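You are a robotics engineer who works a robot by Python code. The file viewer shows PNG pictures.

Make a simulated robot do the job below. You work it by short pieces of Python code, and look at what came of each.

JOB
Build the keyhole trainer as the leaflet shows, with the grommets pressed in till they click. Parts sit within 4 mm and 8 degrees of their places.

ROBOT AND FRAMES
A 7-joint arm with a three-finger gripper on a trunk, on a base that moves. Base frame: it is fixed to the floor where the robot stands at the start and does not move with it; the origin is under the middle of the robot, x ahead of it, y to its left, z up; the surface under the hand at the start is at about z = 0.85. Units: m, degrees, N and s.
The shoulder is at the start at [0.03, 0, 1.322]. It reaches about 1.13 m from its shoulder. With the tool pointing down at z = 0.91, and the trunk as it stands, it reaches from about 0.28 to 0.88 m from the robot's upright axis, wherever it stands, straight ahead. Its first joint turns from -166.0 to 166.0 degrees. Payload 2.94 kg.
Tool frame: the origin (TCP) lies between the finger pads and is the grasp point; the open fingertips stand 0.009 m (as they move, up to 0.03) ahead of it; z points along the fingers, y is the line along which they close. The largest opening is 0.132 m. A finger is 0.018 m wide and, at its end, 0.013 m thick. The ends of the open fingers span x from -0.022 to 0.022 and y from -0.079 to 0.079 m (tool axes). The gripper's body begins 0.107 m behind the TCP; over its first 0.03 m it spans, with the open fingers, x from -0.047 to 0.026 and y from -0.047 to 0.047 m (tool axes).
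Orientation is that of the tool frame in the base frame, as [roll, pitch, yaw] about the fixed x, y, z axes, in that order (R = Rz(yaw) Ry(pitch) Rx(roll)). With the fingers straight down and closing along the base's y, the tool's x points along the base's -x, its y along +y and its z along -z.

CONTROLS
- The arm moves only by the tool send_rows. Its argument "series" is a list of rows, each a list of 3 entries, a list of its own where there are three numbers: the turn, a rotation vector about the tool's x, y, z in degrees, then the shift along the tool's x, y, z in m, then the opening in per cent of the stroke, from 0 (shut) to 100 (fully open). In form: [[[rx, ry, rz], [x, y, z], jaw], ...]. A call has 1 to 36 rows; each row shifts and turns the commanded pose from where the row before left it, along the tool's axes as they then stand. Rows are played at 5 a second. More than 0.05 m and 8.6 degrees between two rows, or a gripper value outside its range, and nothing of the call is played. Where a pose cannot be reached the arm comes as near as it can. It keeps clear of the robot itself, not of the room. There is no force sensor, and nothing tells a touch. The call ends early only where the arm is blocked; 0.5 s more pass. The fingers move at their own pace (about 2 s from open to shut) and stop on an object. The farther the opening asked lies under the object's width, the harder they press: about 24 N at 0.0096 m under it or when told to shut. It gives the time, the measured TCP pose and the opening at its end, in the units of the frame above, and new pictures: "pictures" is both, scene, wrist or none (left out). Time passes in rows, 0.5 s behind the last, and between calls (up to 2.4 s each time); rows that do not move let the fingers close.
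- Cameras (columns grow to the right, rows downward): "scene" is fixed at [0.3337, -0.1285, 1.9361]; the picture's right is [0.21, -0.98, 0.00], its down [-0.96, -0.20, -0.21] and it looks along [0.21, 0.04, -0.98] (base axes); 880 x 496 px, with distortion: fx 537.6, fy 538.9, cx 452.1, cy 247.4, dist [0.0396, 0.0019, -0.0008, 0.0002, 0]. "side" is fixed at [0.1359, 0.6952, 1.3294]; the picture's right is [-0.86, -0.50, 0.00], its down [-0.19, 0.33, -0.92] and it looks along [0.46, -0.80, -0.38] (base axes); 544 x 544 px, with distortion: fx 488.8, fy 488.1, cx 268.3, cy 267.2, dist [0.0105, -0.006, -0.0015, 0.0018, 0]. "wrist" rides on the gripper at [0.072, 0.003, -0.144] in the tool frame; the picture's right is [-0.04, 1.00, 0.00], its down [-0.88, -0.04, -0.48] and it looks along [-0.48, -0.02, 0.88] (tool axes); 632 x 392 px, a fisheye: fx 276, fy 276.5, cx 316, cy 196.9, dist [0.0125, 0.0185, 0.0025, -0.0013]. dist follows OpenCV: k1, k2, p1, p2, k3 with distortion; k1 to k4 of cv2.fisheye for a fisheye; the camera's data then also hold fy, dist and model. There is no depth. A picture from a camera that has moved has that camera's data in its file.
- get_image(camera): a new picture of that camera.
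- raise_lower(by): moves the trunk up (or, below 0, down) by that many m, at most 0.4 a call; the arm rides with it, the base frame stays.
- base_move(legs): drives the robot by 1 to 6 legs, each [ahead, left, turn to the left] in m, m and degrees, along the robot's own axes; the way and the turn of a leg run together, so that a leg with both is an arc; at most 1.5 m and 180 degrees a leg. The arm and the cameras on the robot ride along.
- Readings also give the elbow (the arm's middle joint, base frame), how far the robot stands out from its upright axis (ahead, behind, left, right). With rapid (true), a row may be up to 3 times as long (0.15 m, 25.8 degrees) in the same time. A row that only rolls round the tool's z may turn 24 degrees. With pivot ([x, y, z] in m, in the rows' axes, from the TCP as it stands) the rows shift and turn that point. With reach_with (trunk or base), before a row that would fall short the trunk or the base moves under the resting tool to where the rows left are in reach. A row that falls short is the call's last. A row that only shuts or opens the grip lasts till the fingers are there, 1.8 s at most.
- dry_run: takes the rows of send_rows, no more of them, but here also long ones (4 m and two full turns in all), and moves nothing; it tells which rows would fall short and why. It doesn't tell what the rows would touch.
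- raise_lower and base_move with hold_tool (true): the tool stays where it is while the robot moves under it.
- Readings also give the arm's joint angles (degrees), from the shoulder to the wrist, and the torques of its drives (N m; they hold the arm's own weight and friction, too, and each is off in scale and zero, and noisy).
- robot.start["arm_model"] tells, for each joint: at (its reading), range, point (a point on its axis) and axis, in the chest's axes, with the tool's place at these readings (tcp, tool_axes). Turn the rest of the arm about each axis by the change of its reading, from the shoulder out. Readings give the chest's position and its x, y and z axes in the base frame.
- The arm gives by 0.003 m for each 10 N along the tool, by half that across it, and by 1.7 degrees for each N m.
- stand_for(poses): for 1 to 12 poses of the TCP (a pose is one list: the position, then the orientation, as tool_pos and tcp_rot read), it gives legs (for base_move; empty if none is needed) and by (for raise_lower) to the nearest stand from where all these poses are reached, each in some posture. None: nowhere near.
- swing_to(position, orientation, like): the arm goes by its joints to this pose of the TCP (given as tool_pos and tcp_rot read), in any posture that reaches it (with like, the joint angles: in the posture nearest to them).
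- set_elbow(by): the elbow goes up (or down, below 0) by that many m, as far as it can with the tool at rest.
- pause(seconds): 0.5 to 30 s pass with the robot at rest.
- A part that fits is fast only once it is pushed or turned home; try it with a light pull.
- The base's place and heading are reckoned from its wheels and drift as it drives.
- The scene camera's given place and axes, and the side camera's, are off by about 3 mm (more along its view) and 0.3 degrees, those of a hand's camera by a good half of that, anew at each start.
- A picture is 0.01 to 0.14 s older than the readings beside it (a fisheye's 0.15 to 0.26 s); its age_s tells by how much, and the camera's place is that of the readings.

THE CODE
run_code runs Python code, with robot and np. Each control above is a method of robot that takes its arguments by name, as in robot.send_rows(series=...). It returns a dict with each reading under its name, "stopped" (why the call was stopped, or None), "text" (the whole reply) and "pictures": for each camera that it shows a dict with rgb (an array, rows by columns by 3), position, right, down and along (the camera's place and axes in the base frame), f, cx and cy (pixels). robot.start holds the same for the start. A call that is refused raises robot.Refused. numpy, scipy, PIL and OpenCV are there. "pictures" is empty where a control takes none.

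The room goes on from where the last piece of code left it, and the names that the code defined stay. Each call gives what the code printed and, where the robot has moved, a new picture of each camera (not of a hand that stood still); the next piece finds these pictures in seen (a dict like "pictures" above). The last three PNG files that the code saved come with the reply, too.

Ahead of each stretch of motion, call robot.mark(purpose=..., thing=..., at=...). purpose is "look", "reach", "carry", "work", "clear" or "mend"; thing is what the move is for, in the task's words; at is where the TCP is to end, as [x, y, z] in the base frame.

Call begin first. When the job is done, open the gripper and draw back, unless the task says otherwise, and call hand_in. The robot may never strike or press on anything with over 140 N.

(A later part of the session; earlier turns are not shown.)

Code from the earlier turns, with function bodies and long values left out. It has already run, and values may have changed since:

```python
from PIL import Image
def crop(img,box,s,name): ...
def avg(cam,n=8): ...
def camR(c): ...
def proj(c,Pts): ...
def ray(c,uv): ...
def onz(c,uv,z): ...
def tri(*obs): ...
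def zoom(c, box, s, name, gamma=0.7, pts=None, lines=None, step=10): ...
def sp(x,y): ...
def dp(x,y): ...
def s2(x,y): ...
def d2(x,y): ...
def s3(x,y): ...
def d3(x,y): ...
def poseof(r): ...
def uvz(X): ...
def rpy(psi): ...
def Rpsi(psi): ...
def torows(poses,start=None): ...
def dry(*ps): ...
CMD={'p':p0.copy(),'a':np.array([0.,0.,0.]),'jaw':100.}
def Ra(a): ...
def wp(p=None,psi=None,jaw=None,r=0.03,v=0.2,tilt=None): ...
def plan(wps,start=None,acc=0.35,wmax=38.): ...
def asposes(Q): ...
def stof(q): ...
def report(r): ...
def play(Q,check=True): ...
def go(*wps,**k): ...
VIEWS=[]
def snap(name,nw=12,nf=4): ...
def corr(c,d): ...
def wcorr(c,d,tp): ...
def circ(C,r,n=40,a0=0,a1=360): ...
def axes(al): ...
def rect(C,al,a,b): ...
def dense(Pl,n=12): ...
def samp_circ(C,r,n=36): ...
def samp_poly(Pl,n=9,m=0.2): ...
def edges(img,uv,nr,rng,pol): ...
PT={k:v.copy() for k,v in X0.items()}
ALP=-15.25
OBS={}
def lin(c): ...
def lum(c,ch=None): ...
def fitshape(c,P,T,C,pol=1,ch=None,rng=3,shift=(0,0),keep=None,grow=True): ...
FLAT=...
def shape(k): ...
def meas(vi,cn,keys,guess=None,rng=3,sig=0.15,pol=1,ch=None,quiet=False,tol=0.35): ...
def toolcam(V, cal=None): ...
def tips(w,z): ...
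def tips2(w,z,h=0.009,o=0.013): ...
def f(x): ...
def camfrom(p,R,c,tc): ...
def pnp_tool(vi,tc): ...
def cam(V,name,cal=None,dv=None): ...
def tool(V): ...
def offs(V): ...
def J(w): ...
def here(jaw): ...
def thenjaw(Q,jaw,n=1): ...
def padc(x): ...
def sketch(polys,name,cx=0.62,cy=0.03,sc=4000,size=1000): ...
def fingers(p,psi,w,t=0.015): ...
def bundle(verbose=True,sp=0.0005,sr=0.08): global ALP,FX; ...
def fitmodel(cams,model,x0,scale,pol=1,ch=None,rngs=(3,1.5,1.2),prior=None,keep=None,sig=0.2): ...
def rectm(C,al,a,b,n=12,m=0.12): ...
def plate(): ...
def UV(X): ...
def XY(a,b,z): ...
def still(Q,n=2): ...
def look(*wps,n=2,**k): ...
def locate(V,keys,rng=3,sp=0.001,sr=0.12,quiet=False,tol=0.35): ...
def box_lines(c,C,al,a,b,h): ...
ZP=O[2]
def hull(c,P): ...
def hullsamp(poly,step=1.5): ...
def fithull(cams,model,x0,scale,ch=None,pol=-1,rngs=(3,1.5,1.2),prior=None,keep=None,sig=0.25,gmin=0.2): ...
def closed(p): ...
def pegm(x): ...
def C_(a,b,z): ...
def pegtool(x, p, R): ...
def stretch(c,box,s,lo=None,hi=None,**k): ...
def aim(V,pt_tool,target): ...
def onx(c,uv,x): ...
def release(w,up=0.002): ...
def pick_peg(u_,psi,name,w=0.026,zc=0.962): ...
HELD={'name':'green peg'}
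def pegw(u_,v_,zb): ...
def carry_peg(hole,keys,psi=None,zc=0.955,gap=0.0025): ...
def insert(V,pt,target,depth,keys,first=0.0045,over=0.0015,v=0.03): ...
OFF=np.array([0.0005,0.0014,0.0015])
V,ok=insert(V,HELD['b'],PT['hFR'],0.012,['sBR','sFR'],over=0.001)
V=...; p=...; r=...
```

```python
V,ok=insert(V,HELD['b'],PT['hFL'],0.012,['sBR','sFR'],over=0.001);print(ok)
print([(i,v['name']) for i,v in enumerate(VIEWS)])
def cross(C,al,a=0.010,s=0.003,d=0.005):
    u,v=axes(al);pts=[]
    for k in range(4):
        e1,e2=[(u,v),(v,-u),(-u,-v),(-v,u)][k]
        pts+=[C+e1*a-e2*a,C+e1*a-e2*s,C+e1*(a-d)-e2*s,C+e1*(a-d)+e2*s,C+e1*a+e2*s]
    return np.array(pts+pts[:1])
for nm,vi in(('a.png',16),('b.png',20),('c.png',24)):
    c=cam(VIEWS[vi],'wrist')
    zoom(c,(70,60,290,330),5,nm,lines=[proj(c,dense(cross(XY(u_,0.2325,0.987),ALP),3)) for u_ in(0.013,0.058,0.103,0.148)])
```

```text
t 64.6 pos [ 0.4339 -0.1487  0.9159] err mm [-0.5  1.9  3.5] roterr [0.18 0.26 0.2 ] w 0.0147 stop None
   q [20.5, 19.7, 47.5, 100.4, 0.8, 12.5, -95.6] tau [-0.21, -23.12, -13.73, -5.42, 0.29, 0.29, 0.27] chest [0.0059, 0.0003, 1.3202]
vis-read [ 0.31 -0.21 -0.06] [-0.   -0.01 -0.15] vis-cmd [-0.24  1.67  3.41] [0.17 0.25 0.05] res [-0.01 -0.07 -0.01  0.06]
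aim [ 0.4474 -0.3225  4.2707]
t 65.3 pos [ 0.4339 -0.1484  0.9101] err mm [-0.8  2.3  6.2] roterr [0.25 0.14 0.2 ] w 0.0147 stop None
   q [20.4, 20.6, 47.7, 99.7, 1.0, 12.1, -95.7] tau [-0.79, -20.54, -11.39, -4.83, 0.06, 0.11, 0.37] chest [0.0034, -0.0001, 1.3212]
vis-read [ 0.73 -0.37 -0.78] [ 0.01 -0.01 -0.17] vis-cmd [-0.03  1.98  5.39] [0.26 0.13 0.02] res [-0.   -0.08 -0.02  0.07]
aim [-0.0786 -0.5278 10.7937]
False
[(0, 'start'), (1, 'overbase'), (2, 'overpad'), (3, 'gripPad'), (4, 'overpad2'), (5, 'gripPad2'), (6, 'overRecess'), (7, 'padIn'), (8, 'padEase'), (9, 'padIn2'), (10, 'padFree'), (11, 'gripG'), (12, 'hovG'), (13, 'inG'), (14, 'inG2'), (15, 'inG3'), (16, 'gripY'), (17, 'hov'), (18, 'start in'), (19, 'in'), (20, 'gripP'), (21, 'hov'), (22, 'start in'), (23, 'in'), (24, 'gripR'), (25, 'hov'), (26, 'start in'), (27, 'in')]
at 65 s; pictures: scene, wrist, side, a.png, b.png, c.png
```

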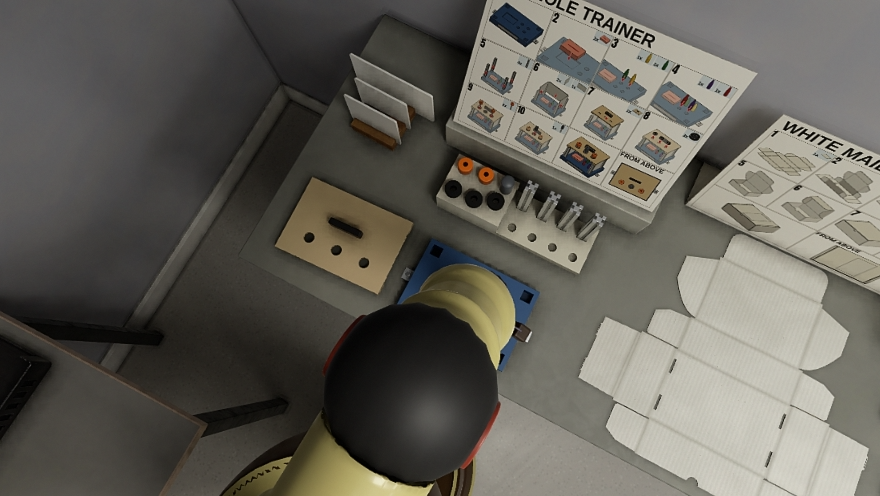

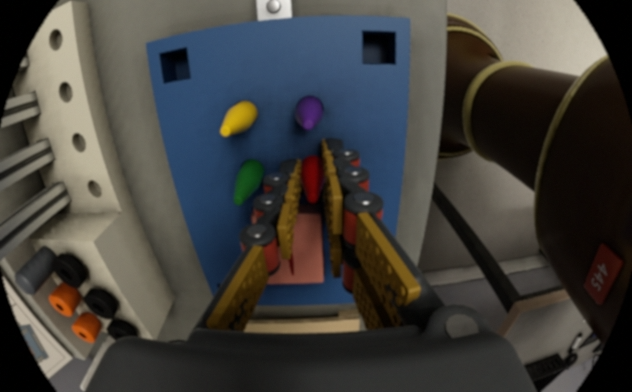

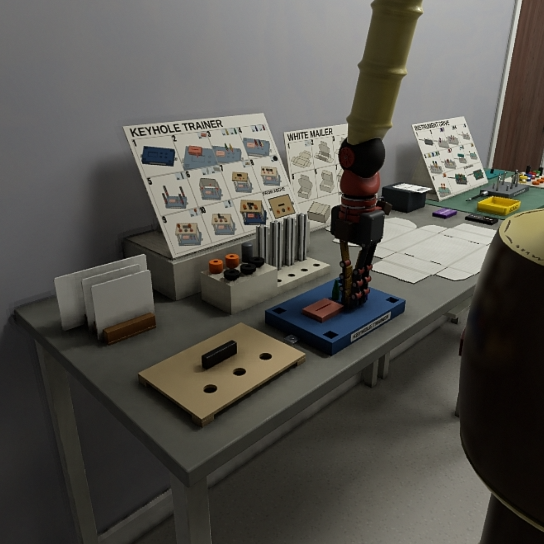

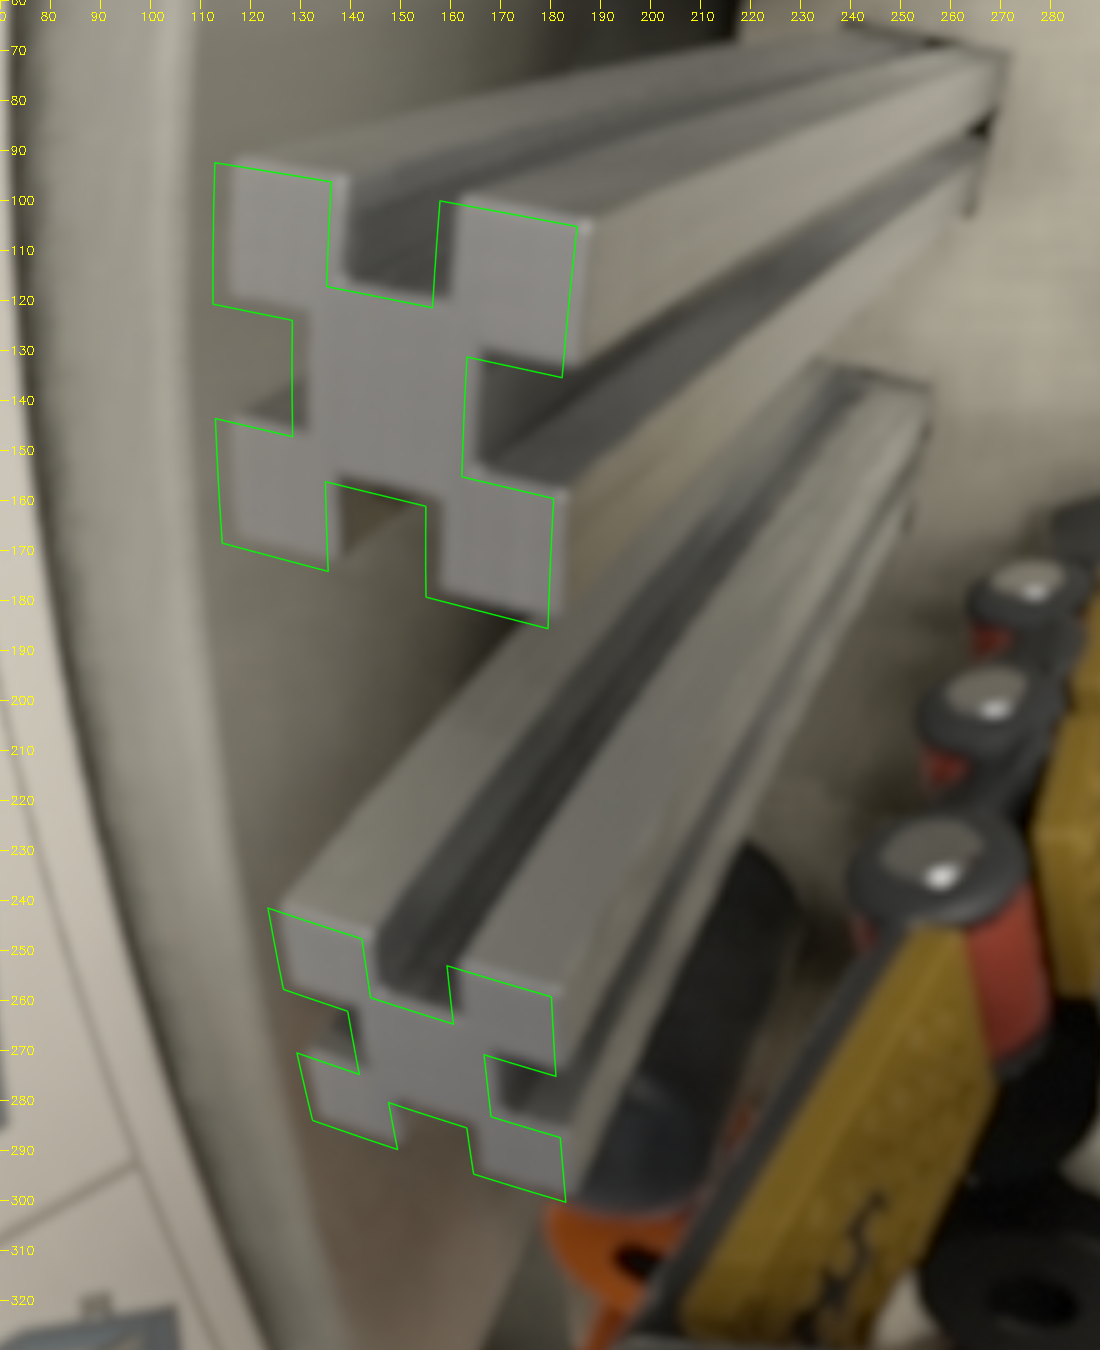

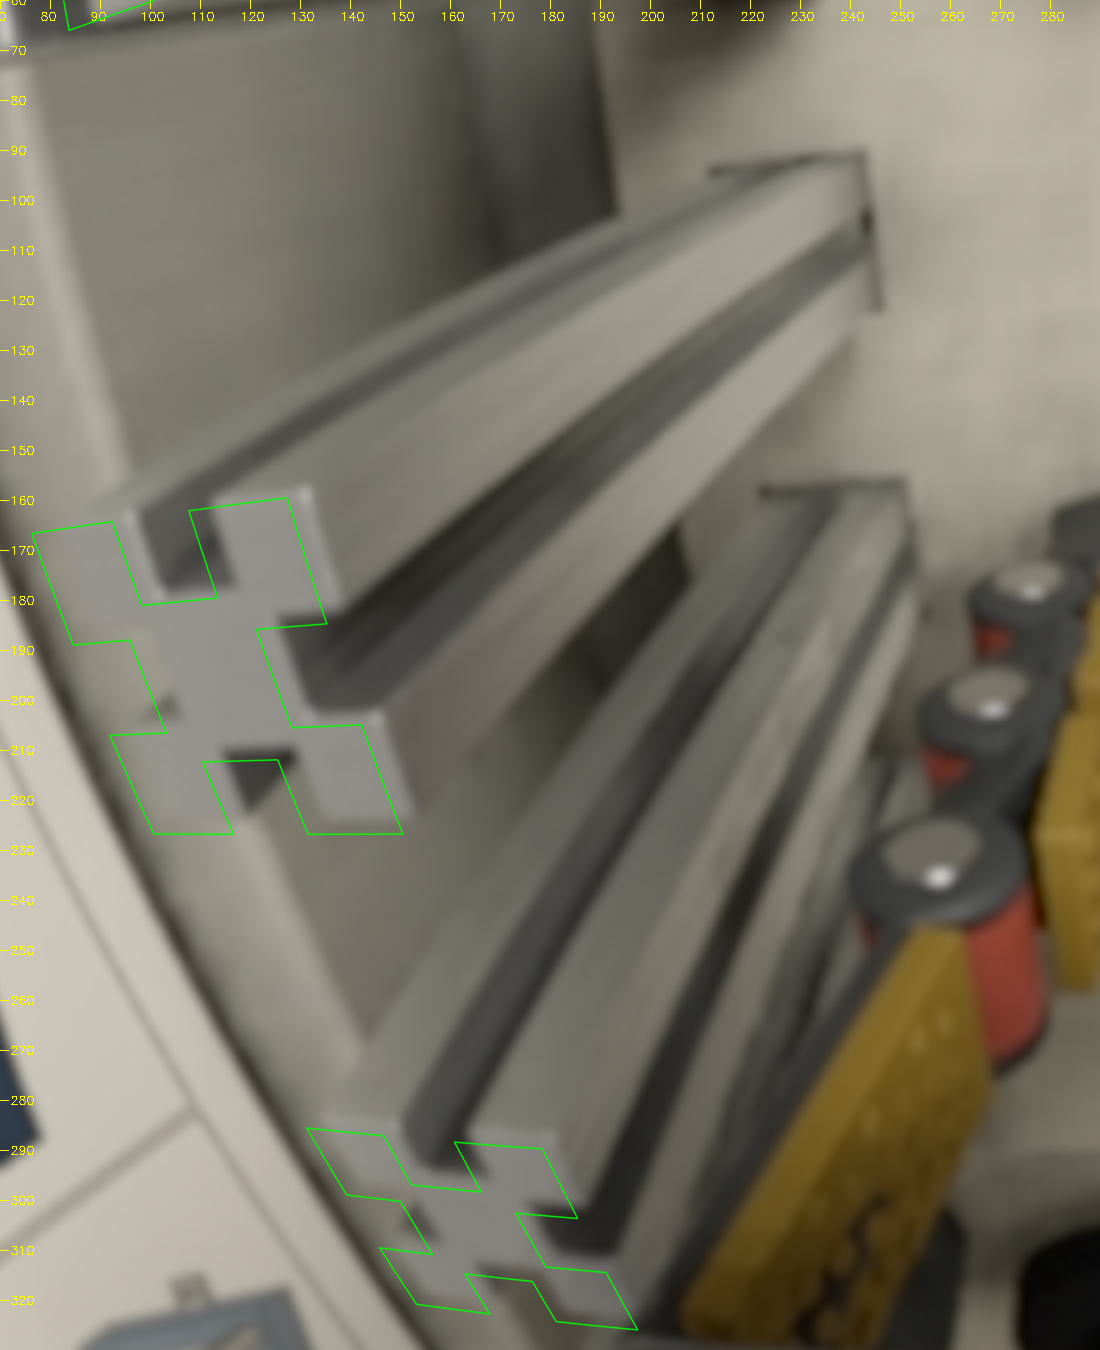

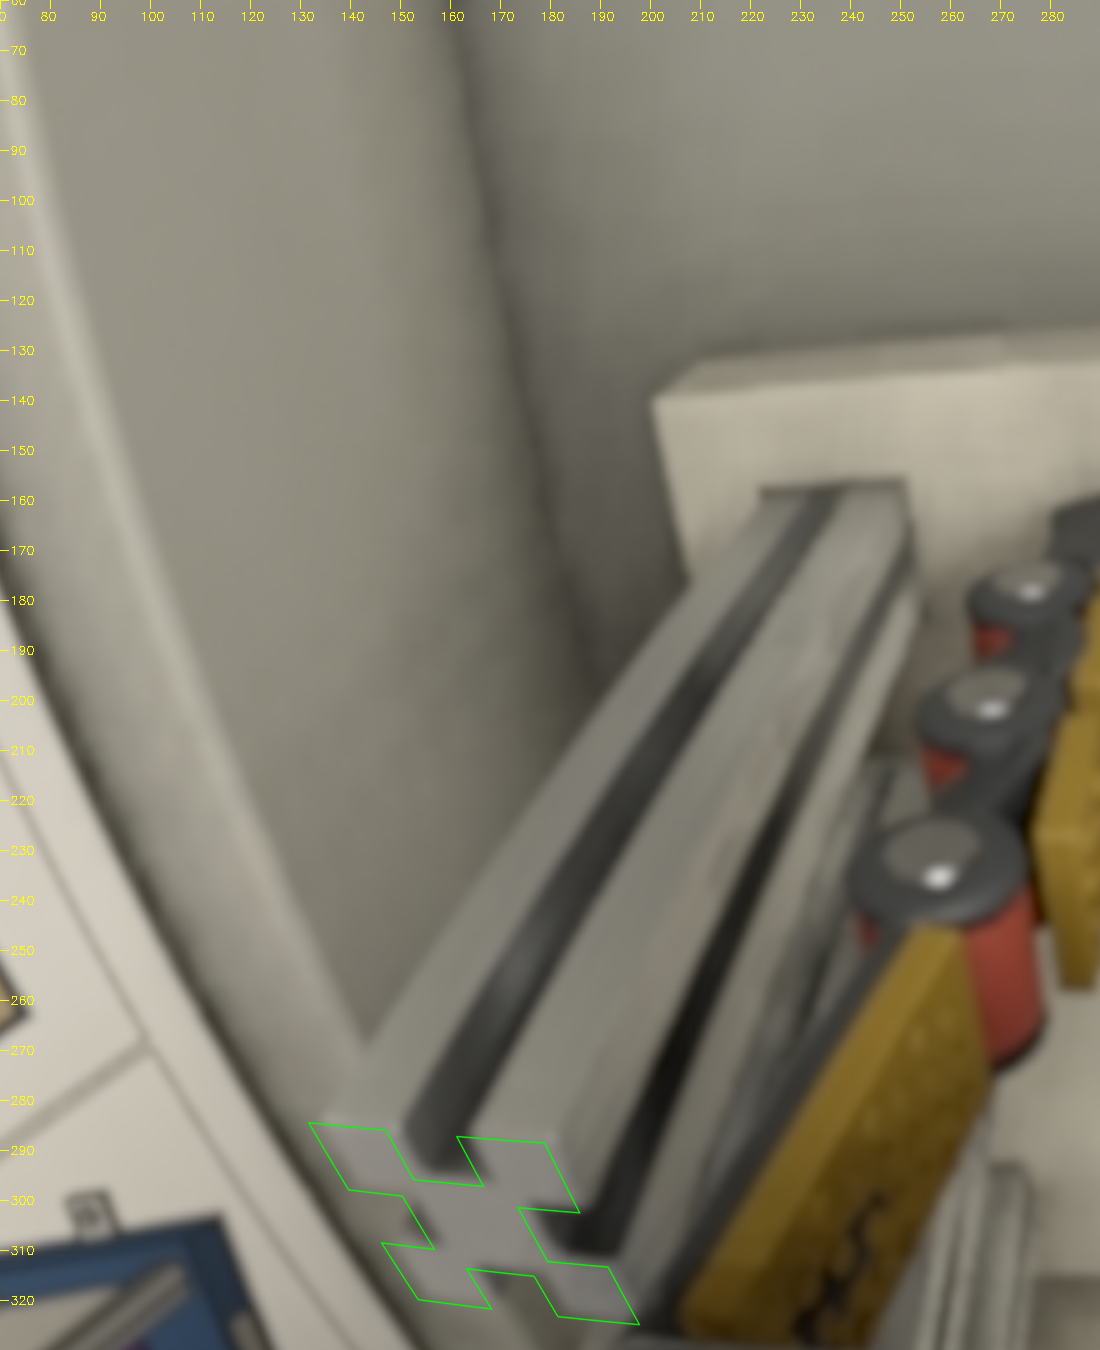

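```python
def crossm(C,al,a=0.010,s=0.003,d=0.005,n=3):
    P,T=samp_poly(cross(C,al,a,s,d),n,0.3);return P,T,np.cross(T,[0,0,1.])
POST={}
for u_,vis in((0.013,(16,)),(0.058,(16,20)),(0.103,(20,11)),(0.148,(11,24))):
    cs=[]
    for vi in vis: lin(VIEWS[vi]['wrist']);cs.append(cam(VIEWS[vi],'wrist'))
    x0=np.array([u_,0.2322,0.9858,ALP,0.010,0.003,0.005])
    x,inf=fitmodel(cs,lambda x,j:crossm(XY(*x[:3]),*x[3:]),x0,[.001,.001,.001,1,.001,.001,.001],pol=-1,rngs=(2.5,1.5,1.2),prior=np.array([1,1,0.001,10,0.0001,1,1]))
    print(x[:3]*1000,x[3],x[4:]*1000,inf['rms'],inf['n']);POST[u_]=x
    if u_==0.058: zoom(cs[0],(100,80,200,200),9,'a.png',lines=[proj(cs[0],dense(cross(XY(*x[:3]),*x[3:]),3))],pts=inf['pts'][0])
# socket size
for vi in(12,17,21,25):
    c=cam(VIEWS[vi],'wrist')
    for k in('sBR','sFR'):
        x,inf=fitmodel([c],lambda x,j:rectm([x[0],x[1],ZP],x[2],x[3],x[4],m=0.2),np.r_[PT[k][:2],ALP,0.0215,0.0215],[.001,.001,1,.001,.001],pol=1,rngs=(1.5,1.2));print(vi,k,x[2],x[3:]*1000)
```

```text
[ 13.6226 231.8524 986.7075] -15.561701942763438 [10.0406  3.1265  5.1524] 0.27986356510126814 56
[ 57.9908 232.3939 985.7033] -15.625203228398714 [10.0213  3.2257  5.1355] 0.31039762488227995 120
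[104.1799 229.7912 987.9399] -15.631361876796548 [9.5489 3.0334 4.8536] 0.34504568020606224 70
[147.8634 232.574  986.2849] -15.875664906416361 [10.0682  3.1971  5.1637] 0.5458190431568009 102
12 sBR -15.382132331379024 [21.3315 21.4149]
12 sFR -15.181545269149957 [21.2933 21.5783]
17 sBR -15.415651996288872 [21.301  21.4033]
17 sFR -15.228629171999504 [21.379  21.5125]
21 sBR -15.419323813996954 [21.2826 21.3595]
21 sFR -16.096629338525798 [21.2906 21.5381]
25 sBR -15.738817746296556 [21.1775 21.3168]
25 sFR -15.420852323043636 [21.421  21.4694]
at 65 s; pictures: a.png
```

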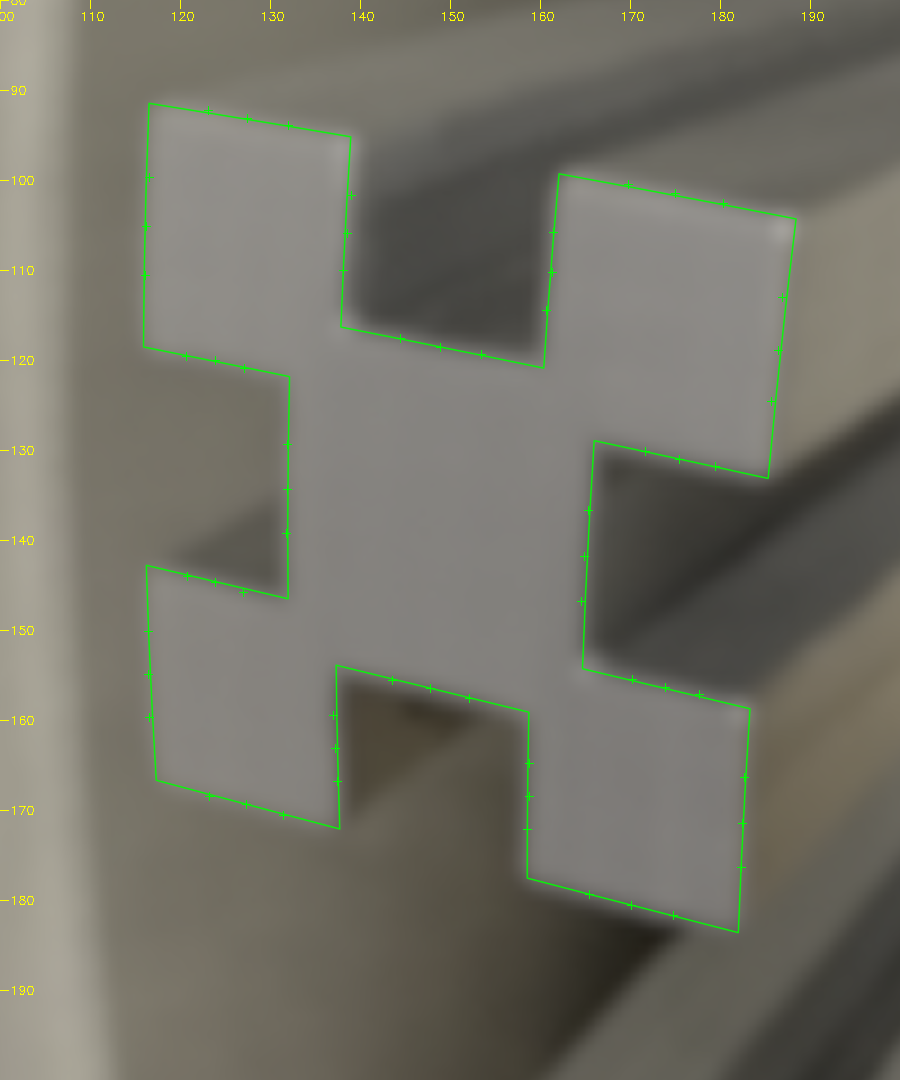

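```python
for i,u_ in enumerate((0.013,0.058,0.103,0.148)): PT['q%d'%i]=XY(u_,0.1803,0.866)
_shape1=shape
def shape(k):
    if k[0]=='q': return samp_circ(PT[k],0.0087)
    return _shape1(k)
for vi,ks in((12,['q2','t1','t2']),(16,['q2']),(17,['q0','q2','t1','t2']),(20,['q2']),(21,['q0','q1','q2']),(25,['q0','q1','q2','q3','t1','t2']),(27,['q0','q1','q2','q3','t1','t2'])):
    meas(vi,'wrist',ks,rng=2,quiet=True,sig=0.25)
for vi in(17,25):
    for cn in('scene','side'): meas(vi,cn,['q0','q2']+(['q1','q3'] if vi==25 else []),rng=1.5,quiet=True,sig=0.25)
for vi in (13,14,15,18,19,22,23,26):
    for k in [k for k in OBS if k[0]==vi]: del OBS[k]
for v_ in VIEWS[11:]: v_['loose']=2
FLAT.append(['q0','q1','q2','q3'])
bundle();O,U,VV=plate();ZP=O[2]
for k in('q0','q1','q2','q3','t1','t2','lh1','lh2','lh3'): print(k,np.round(UV(PT[k])*1000,2))
```

```text
17 side q0 [277.69 280.1 ] d [ 0.22 -0.74] grow -0.03 rms 0.08 n 0.58 BAD
25 side q0 [277.7  280.09] d [ 0.23 -0.75] grow -0.03 rms 0.08 n 0.58 BAD
cost 50.52919453822539 FX [ 8.7768 15.149  28.6949  9.0665 13.0872  1.4254]
scene [ 0.64 -2.91  8.37] [0.1  0.17 0.16] sd [2.04 2.46 1.25]
side [-0.28  1.83 -3.79] [-0.12  0.01  0.09] sd [1.28 1.46 1.13]
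wrist [ 2.46 -1.92  2.9 ] [-0.1   0.19  0.04] sd [0.24 0.38 0.93]
 view 0 start vis-read [0.2 0.4 0.3] [ 0.07 -0.03  0.01] vis-cmd [0.2 0.4 0.3] [0.07 0.07 0.01] givencam-read [-0.4  0.5 -0.2]
 view 1 overbase vis-read [-0.5  0.1  0.1] [-0.14 -0.01  0.03] vis-cmd [0.  1.5 0.8] [-0.14 -0.01  0.33] givencam-read [-1.4 -0.9 -0.3]
 view 2 overpad vis-read [-0.3  0.4 -0.4] [-0.05 -0.17  0.03] vis-cmd [0.2 1.4 1.7] [-0.06 -0.03  0.23] givencam-read [-2.9  0.9 -0.2]
 view 3 gripPad vis-read [-0.4  0.4  0.3] [ 0.02  0.02 -0.01] vis-cmd [-0.3  1.1  1.1] [ 0.04  0.52 -0.11] givencam-read [-3.2  0.5  0.6]
 view 4 overpad2 vis-read [-0.7  1.2  3.8] [-0.15  0.08 -0.05] vis-cmd [-0.8  1.5  4.3] [-0.08  0.15  0.15] givencam-read [-1.4  1.6  1.7]
 view 5 gripPad2 vis-read [ 0.1 -0.2 -0.3] [-0.   -0.02 -0.03] vis-cmd [-0.5  1.5  1.8] [-0.    0.12  0.17] givencam-read [-2.5 -1.  -0.6]
 view 6 overRecess vis-read [ 0.2 -1.2  1. ] [-0.02 -0.07  0.02] vis-cmd [-0.2  1.1  1.7] [-0.18  0.08  0.11] givencam-read [-1.7 -1.5  0.2]
 view 10 padFree vis-read [-0.9  0.4 -0.4] [-0.    0.02  0.05] vis-cmd [-0.5  1.8  1.7] [0.02 0.12 0.23] givencam-read [-0.2  0.9 -0.8]
 view 11 gripG vis-read [ 0.5 -1.1 -0.2] [0.02 0.02 0.07] vis-cmd [0.1 0.8 1.8] [-0.06 -0.27  0.17] givencam-read [0.4 0.2 1.2]
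 view 12 hovG vis-read [-1.3 -0.2 -0.2] [-0.01 -0.02 -0.06] vis-cmd [-1.2  1.9  2.5] [ 0.09 -0.04  0.14] givencam-read [-1.1 -0.1 -0.8]
 view 16 gripY vis-read [ 0.7  0.4 -0.4] [-0.02  0.   -0.11] vis-cmd [-0.2  1.7  1.8] [0.18 0.01 0.03] givencam-read [-0.2  1.3  0.6]
 view 17 hov vis-read [-0.2  0.2  0.3] [-0.04  0.06 -0.09] vis-cmd [0.2 1.9 2.2] [0.16 0.07 0.06] givencam-read [-1.  -0.1  0.6]
 view 20 gripP vis-read [-0.5 -0.5 -0.2] [-0.02 -0.11  0.08] vis-cmd [-0.3  1.6  1.6] [ 0.15  0.16 -0.02] givencam-read [-1.8 -0.1 -0.3]
 view 21 hov vis-read [ 0.5 -0.5 -0.2] [ 0.   -0.08  0.08] vis-cmd [-0.1  2.3  3.2] [ 0.18  0.19 -0.02] givencam-read [-0.2 -1.5 -0.2]
 view 24 gripR vis-read [ 0.8 -0.  -0.4] [-0.01 -0.03 -0.02] vis-cmd [-0.3  1.8  1.8] [ 0.16  0.24 -0.03] givencam-read [ 0.6 -0.7 -0.3]
 view 25 hov vis-read [-0.2 -0.7  0.4] [0.04 0.05 0.01] vis-cmd [-0.   1.8  3.5] [0.19 0.22 0.01] givencam-read [0.  0.2 0.1]
 view 27 in vis-read [ 0.7  0.1 -0.6] [-0.02  0.18 -0.2 ] vis-cmd [-0.   2.4  5.6] [ 0.22  0.31 -0.  ] givencam-read [-0.4 -0.7 -0.9]
 rms px [(0, 'sc', 0.06), (0, 'si', 0.07), (1, 'wr', 0.05), (0, 'wr', 0.09), (2, 'wr', 0.05), (3, 'wr', 0.04), (4, 'wr', 0.02), (5, 'wr', 0.02), (6, 'wr', 0.02), (10, 'wr', 0.02), (11, 'wr', 0.03), (12, 'wr', 0.02), (16, 'wr', 0.03), (17, 'wr', 0.03), (20, 'wr', 0.02), (21, 'wr', 0.02), (24, 'wr', 0.01), (25, 'wr', 0.03), (27, 'wr', 0.04), (17, 'sc', 0.06), (17, 'si', 0.06), (25, 'sc', 0.04), (25, 'si', 0.05)]
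ALP -15.520186391570405 span 0.20000803056138214 0.13001580557843034
sBL [ 0.5491 -0.0542  0.8761] sd mm [0.37 0.41 0.96]
sFR [ 0.3703 -0.2121  0.8761] sd mm [0.36 0.4  0.96]
t1 [ 0.717  -0.0781  0.9387] sd mm [0.4  0.43 0.99]
q0 [ 13.05 180.28 868.07]
q1 [ 58.06 180.17 868.07]
q2 [103.06 180.06 868.07]
q3 [147.99 180.04 868.06]
t1 [-121.89  233.23  938.68]
t2 [-76.86 233.15 938.7 ]
lh1 [-344.15  -25.88  863.93]
lh2 [-282.14  -23.39  863.92]
lh3 [-220.14  -20.92  863.91]
at 65 s; pictures: none, as the robot has not moved
```

```python
OFF=np.array([-0.0002,0.0017,0.0018]);OPSI=0.05
PTOP=0.9866
def pick_post(u_,wrel,zc=1.03):
    robot.mark(purpose='clear',thing=HELD['name'],at=[CMD['p'][0],CMD['p'][1],zc])
    Q=release(wrel,up=0.003);st=stof(Q[-1]);play(Q)
    tg=XY(u_,0.2323,0.962)
    robot.mark(purpose='reach',thing='corner post',at=tg.tolist());h=tg-OFF
    z1=max(st['p'][2]+0.06,0.97) if HELD['name'].endswith('peg') else zc
    Q=plan([wp([st['p'][0],st['p'][1],z1],r=0.012,v=0.14),wp(h-0.05*VV*HELD['name'].endswith('peg')+[0,0,zc+0.004-h[2]],psi=ALP+90-OPSI,jaw=J(0.032),r=0.014)]+([wp([h[0],h[1],zc+0.004],r=0.014)] if HELD['name'].endswith('peg') else [])+[wp(h,v=0.1)])
    r=play(thenjaw(still(Q,1),J(0.009),2));HELD['name']='corner post'
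    return r
r=pick_post(0.013,0.024)
V=snap('gripPost1');p,R=locate(V,['sBR','sFR','q1','q2','q3'],rng=4,quiet=True);print(UV(p)*1000);GZ=p[2]
c=cam(V,'wrist');cs=cam(V,'side')
def postlines(c,top,al=None,ax=np.array([0,0,-1.]),L=0.13):
    X=cross(top,ALP if al is None else al)
    return [proj(c,dense(X,3)),proj(c,dense(X+ax*L,3))]
zoom(c,(240,110,390,280),7,'a.png',lines=postlines(c,XY(0.013,0.2323,PTOP),L=PTOP-0.868))
zoom(cs,(310,265,380,320),14,'b.png',lines=[closed(hull(cs,pegw(a,b,ZP-0.012))[0]) for a in(0.022,0.062) for b in(-0.021,0.021)])
```

```text
t 66.1 pos [ 0.4337 -0.1479  0.9106] err mm [-1.   2.8  3.7] roterr [ 0.11  0.39 -0.  ] w 0.0239 stop None
   q [20.3, 20.4, 47.7, 99.9, 0.3, 12.1, -94.9] tau [-1.0, -23.34, -13.46, -5.32, 0.31, 0.45, 0.2] chest [0.0058, -0.0011, 1.3202]
t 70.4 pos [ 0.6789 -0.2093  0.9626] err mm [-1.4  0.2  2.4] roterr [ 0.22  0.04 -0.03] w 0.0201 stop None
   q [18.0, 42.0, 29.1, 68.1, 0.3, 40.5, -92.6] tau [-1.44, -34.85, -19.75, -11.25, 0.31, 0.36, 0.27] chest [0.0081, -0.0021, 1.3215]
28 wrist q3 [372.36 -14.47] d [3.31 0.29] grow 0.67 rms 0.42 n 0.47 BAD
vis-read [ 1.02  0.19 -0.68] [ 0.   -0.05 -0.02] vis-cmd [-0.34  0.44  1.72] [ 0.22 -0.01 -0.05] res [-0.04  0.    0.   -0.01 -0.09  0.02  0.1  -0.01]
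[ 14.2547 232.5067 961.9196]
at 70 s; pictures: scene, wrist, side, a.png, b.png
```

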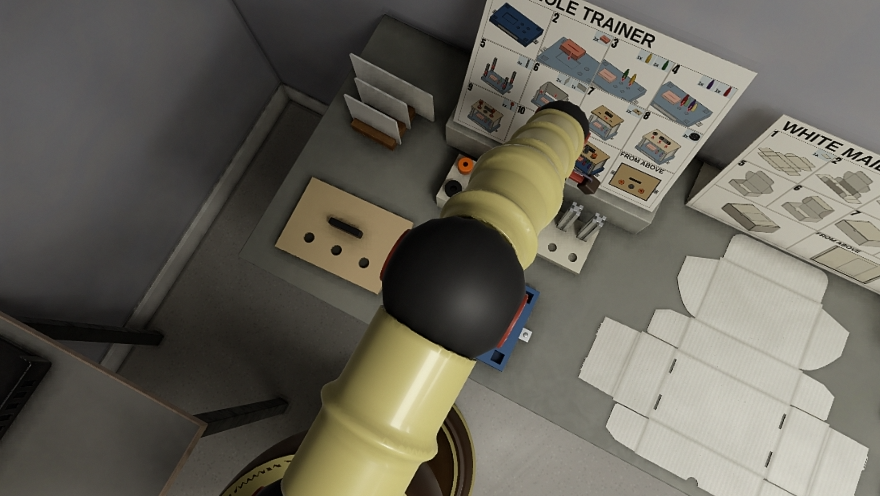

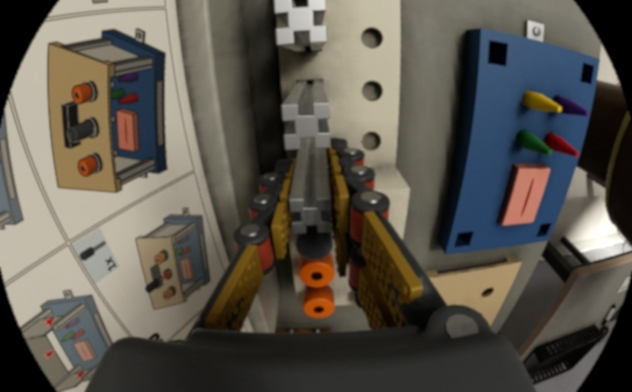

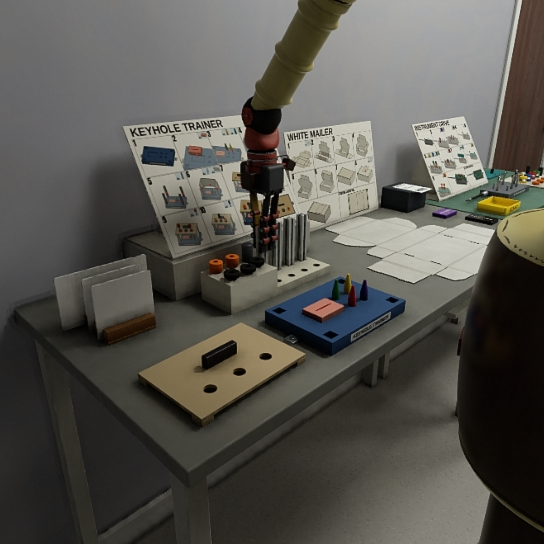

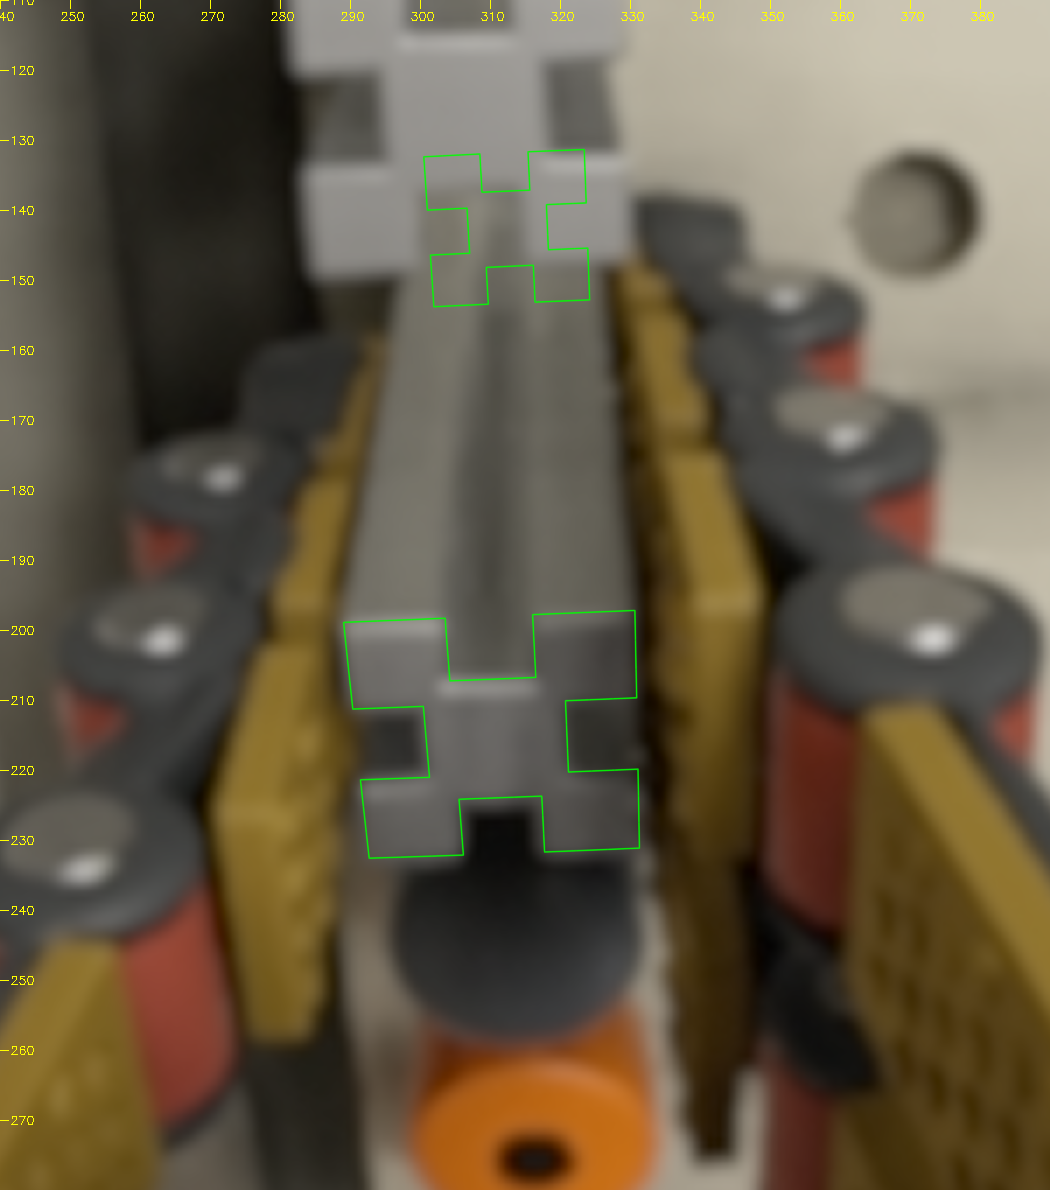

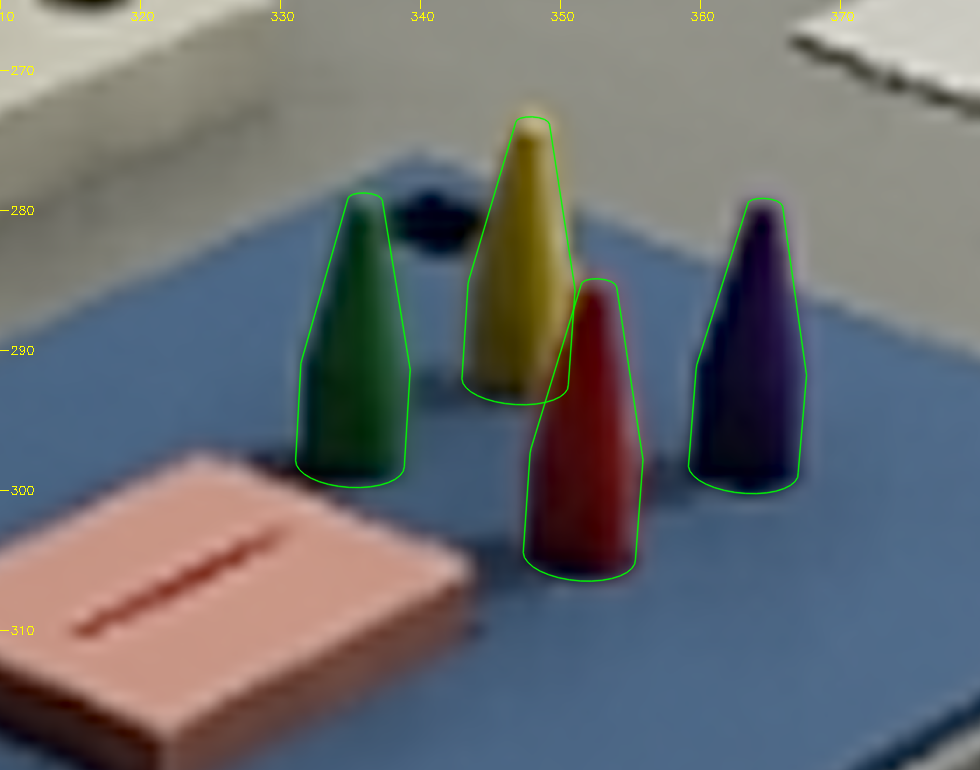

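```python
def post_in_hand(V):
    c=cam(V,'wrist');lin(V['wrist']);c=cam(V,'wrist');p,R=tool(V)
    x0=np.r_[p[:2],PTOP,ALP]
    x,inf=fitmodel([c],lambda x,j:crossm(np.r_[x[:2],PTOP],x[3],0.010,0.0031,0.005),x0,[.001,.001,.001,1],pol=-1,rngs=(3,1.5,1.2),prior=np.array([1,1,0.001,2]))
    t=R.inv().apply(np.r_[x[:2],PTOP]-p);ax=R.inv().apply([0,0,-1.]);ax[1]=0
    print('post top',np.round(UV(np.r_[x[:2],PTOP])*1000,2),x[3],inf['rms'],inf['n'],'in tool',t*1000,'axis',ax)
    HELD['top']=t;HELD['ax']=ax
PLEN=0.134
def carry_post(key,gap,zc=1.05,via=None):
    t=HELD['top'].copy();t[1]=0;HELD['b']=t+HELD['ax']*PLEN
    R=Rpsi(ALP+90)
    tg=PT[key]-R.apply(HELD['b'])+[0,0,gap]
    robot.mark(purpose='carry',thing='corner post',at=(tg-[0,0,gap+0.02]).tolist())
    p0_=CMD['p'].copy();h=tg-OFF
    w=[wp([p0_[0],p0_[1],p0_[2]+0.022],r=0.01,v=0.06),wp([p0_[0],p0_[1],zc],r=0.025,v=0.12)]
    if via is not None: w.append(wp(via,r=0.04))
    r=look(*w,wp([h[0],h[1],zc-0.005],r=0.02),wp(h+[0,0,0.008],v=0.08,r=0.003),wp(h,v=0.025),n=3)
    return snap('hovPost')
post_in_hand(V)
V=carry_post('sFL',0.003)
p,R=locate(V,['sBL','lh1','lh2','lh3','t1','t2'],rng=4);c=cam(V,'wrist');cs=cam(V,'side')
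top=p+R.apply(HELD['top']);ax=R.apply(HELD['ax'])
zoom(c,(270,110,360,240),9,'a.png',lines=postlines(c,top,ax=ax,L=PLEN)+[proj(c,rect(PT['sFL'],ALP,0.0213,0.0213))])
zoom(cs,(305,255,365,345),12,'b.png',lines=postlines(cs,top,ax=ax,L=PLEN))
```

```text
post top [ 12.89 232.41 986.6 ] -15.558526789344672 0.3948961719318359 58 in tool [ -1.4605   0.1193 -24.675 ] axis [0.0038 0.     1.    ]
t 75.2 pos [ 0.4229 -0.0208  0.9882] err mm [-0.9  1.3  1.6] roterr [ 0.12  0.07 -0.03] w 0.0201 stop None
   q [3.3, 7.0, 46.6, 109.9, 0.6, 16.4, -78.2] tau [-0.95, -19.55, -13.8, -6.32, 0.19, 0.36, 0.24] chest [0.0054, 0.0007, 1.3211]
29 wrist sBL [185.3  145.91] d [ 0.13 -1.33] grow -0.03 rms 0.11 n 1.00 
29 wrist lh1 [293.89 301.02] d [ 0.01 -0.72] grow 0.10 rms 0.07 n 1.00 
29 wrist lh2 [287.51 271.29] d [-0.07 -0.72] grow 0.24 rms 0.11 n 1.00 
29 wrist lh3 [278.64 235.66] d [-1.52  0.95] grow 1.36 rms 0.59 n 0.47 BAD
29 wrist t1 [ 48.52 200.49] d [ 0.14 -1.2 ] grow 0.13 rms 0.12 n 1.00 
29 wrist t2 [ 33.47 163.73] d [ 0.24 -1.25] grow 0.19 rms 0.10 n 1.00 
vis-read [0.25 1.03 0.51] [-0.03 -0.06  0.01] vis-cmd [-0.61  2.29  2.11] [ 0.09  0.01 -0.02] res [ 0.    0.14 -0.02  0.03  0.06 -0.11 -0.03 -0.03 -0.02 -0.02]
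at 75 s; pictures: scene, wrist, side, a.png, b.png
```

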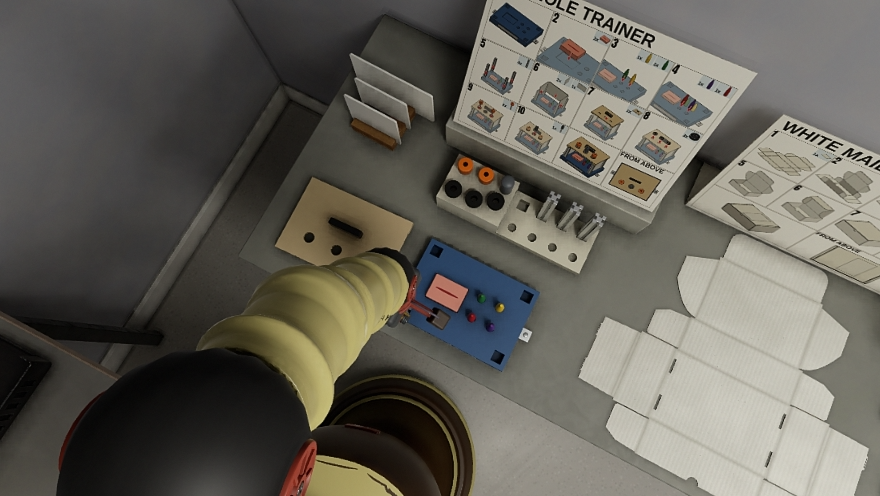

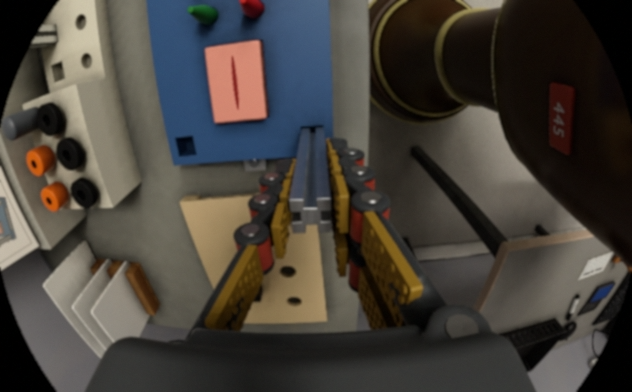

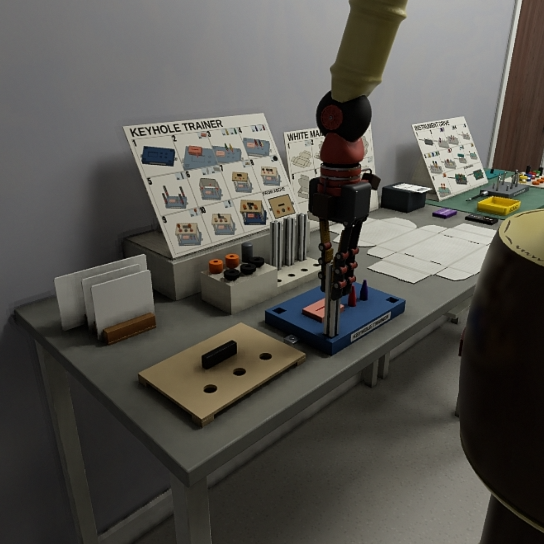

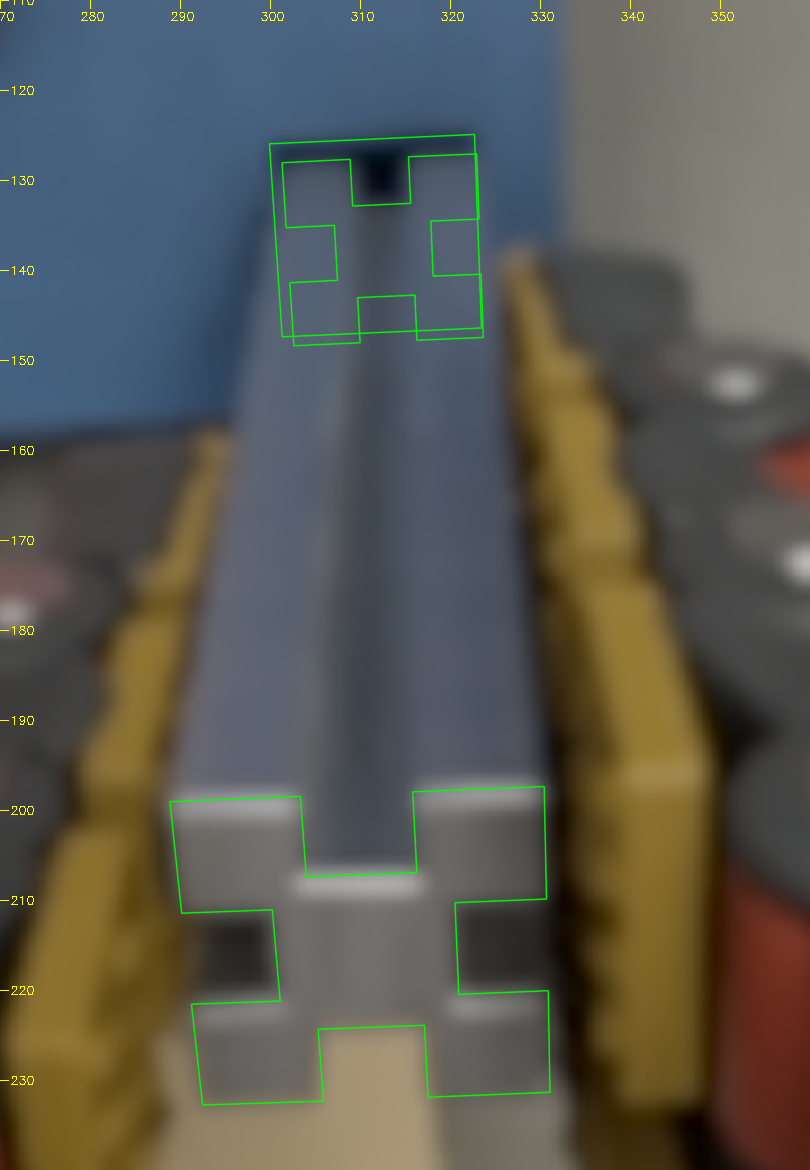

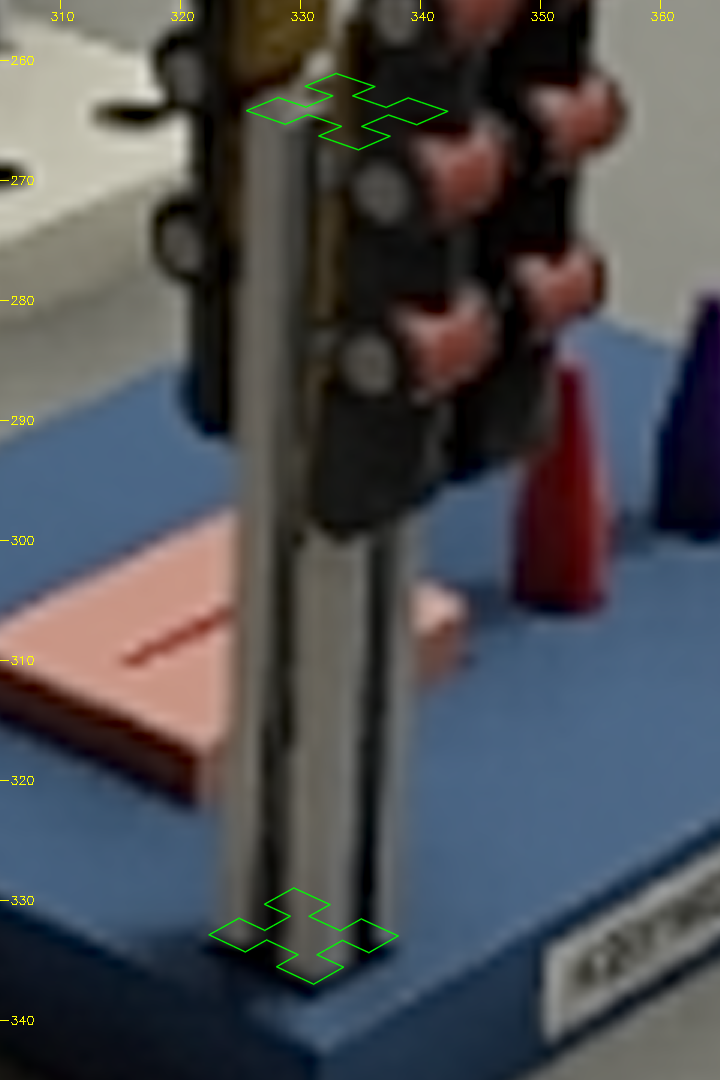

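```python
def blue(c): 
    im=lin(c);return im[...,2]-im[...,0]
def post_check(V,key):
    p,R=tool(V);c=cam(V,'wrist');c['lin']=lin(V['wrist'])
    b=p+R.apply(HELD['b']);ax=R.apply(HELD['ax']);ex=R.apply([1,0,0]);ey=R.apply([0,1,0])
    red=lum(c,[1,0,0]);out={}
    def eo(P,N,img,pol,rng=2):
        uv=proj(c,P);d=proj(c,P+N*0.001)-uv;k=np.linalg.norm(d,axis=1);s,g,ok=edges(img,uv,d/k[:,None],rng,pol)
        return np.round(np.median((s/k)[ok]),2) if ok.any() else np.nan
    out['bottom x']=eo(np.array([b+ex*0.010+ey*y for y in(-0.0075,-0.0065,-0.0055,0.0055,0.0065,0.0075)]),ex,red,-1,1.3)
    for s_ in(-1,1): out['side%+d'%s_]=eo(np.array([b+ex*0.010+s_*ey*0.010-ax*h for h in np.linspace(0.01,0.05,8)]),ey,red,-s_,1.3)
    for s_ in(-1,1): out['slot%+d'%s_]=eo(np.array([b+ex*0.010+s_*ey*0.0031-ax*h for h in np.linspace(0.002,0.012,6)]),ey,red,s_,1.3)
    out['rim x']=eo(np.array([PT[key]+U*0.01065+VV*y for y in np.linspace(-0.008,0.008,9)]),U,blue(c),1,1.3)
    print(out)
post_check(V,'sFL')
a=aim(V,HELD['b'],PT['sFL']);print('aim xyz',a*1000,'uv',a@U*1000,a@VV*1000)
c=cam(V,'wrist');p,R=tool(V)
Image.fromarray(stretch(c,(292,118,332,146),28,gamma=0.8,step=5,lines=postlines(c,p+R.apply(HELD['top']),ax=R.apply(HELD['ax']),L=PLEN)+[proj(c,rect(PT['sFL'],ALP,0.0213,0.0213))])).save('a.png')
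```

```text
{'bottom x': np.float64(-0.48), 'side-1': np.float64(0.41), 'side+1': np.float64(0.08), 'slot-1': np.float64(0.49), 'slot+1': np.float64(0.22), 'rim x': np.float64(0.29)}
aim xyz [ 0.4315 -0.7642 -3.3081] uv 0.6208323096343805 0.6202477742477707
at 75 s; pictures: a.png
```

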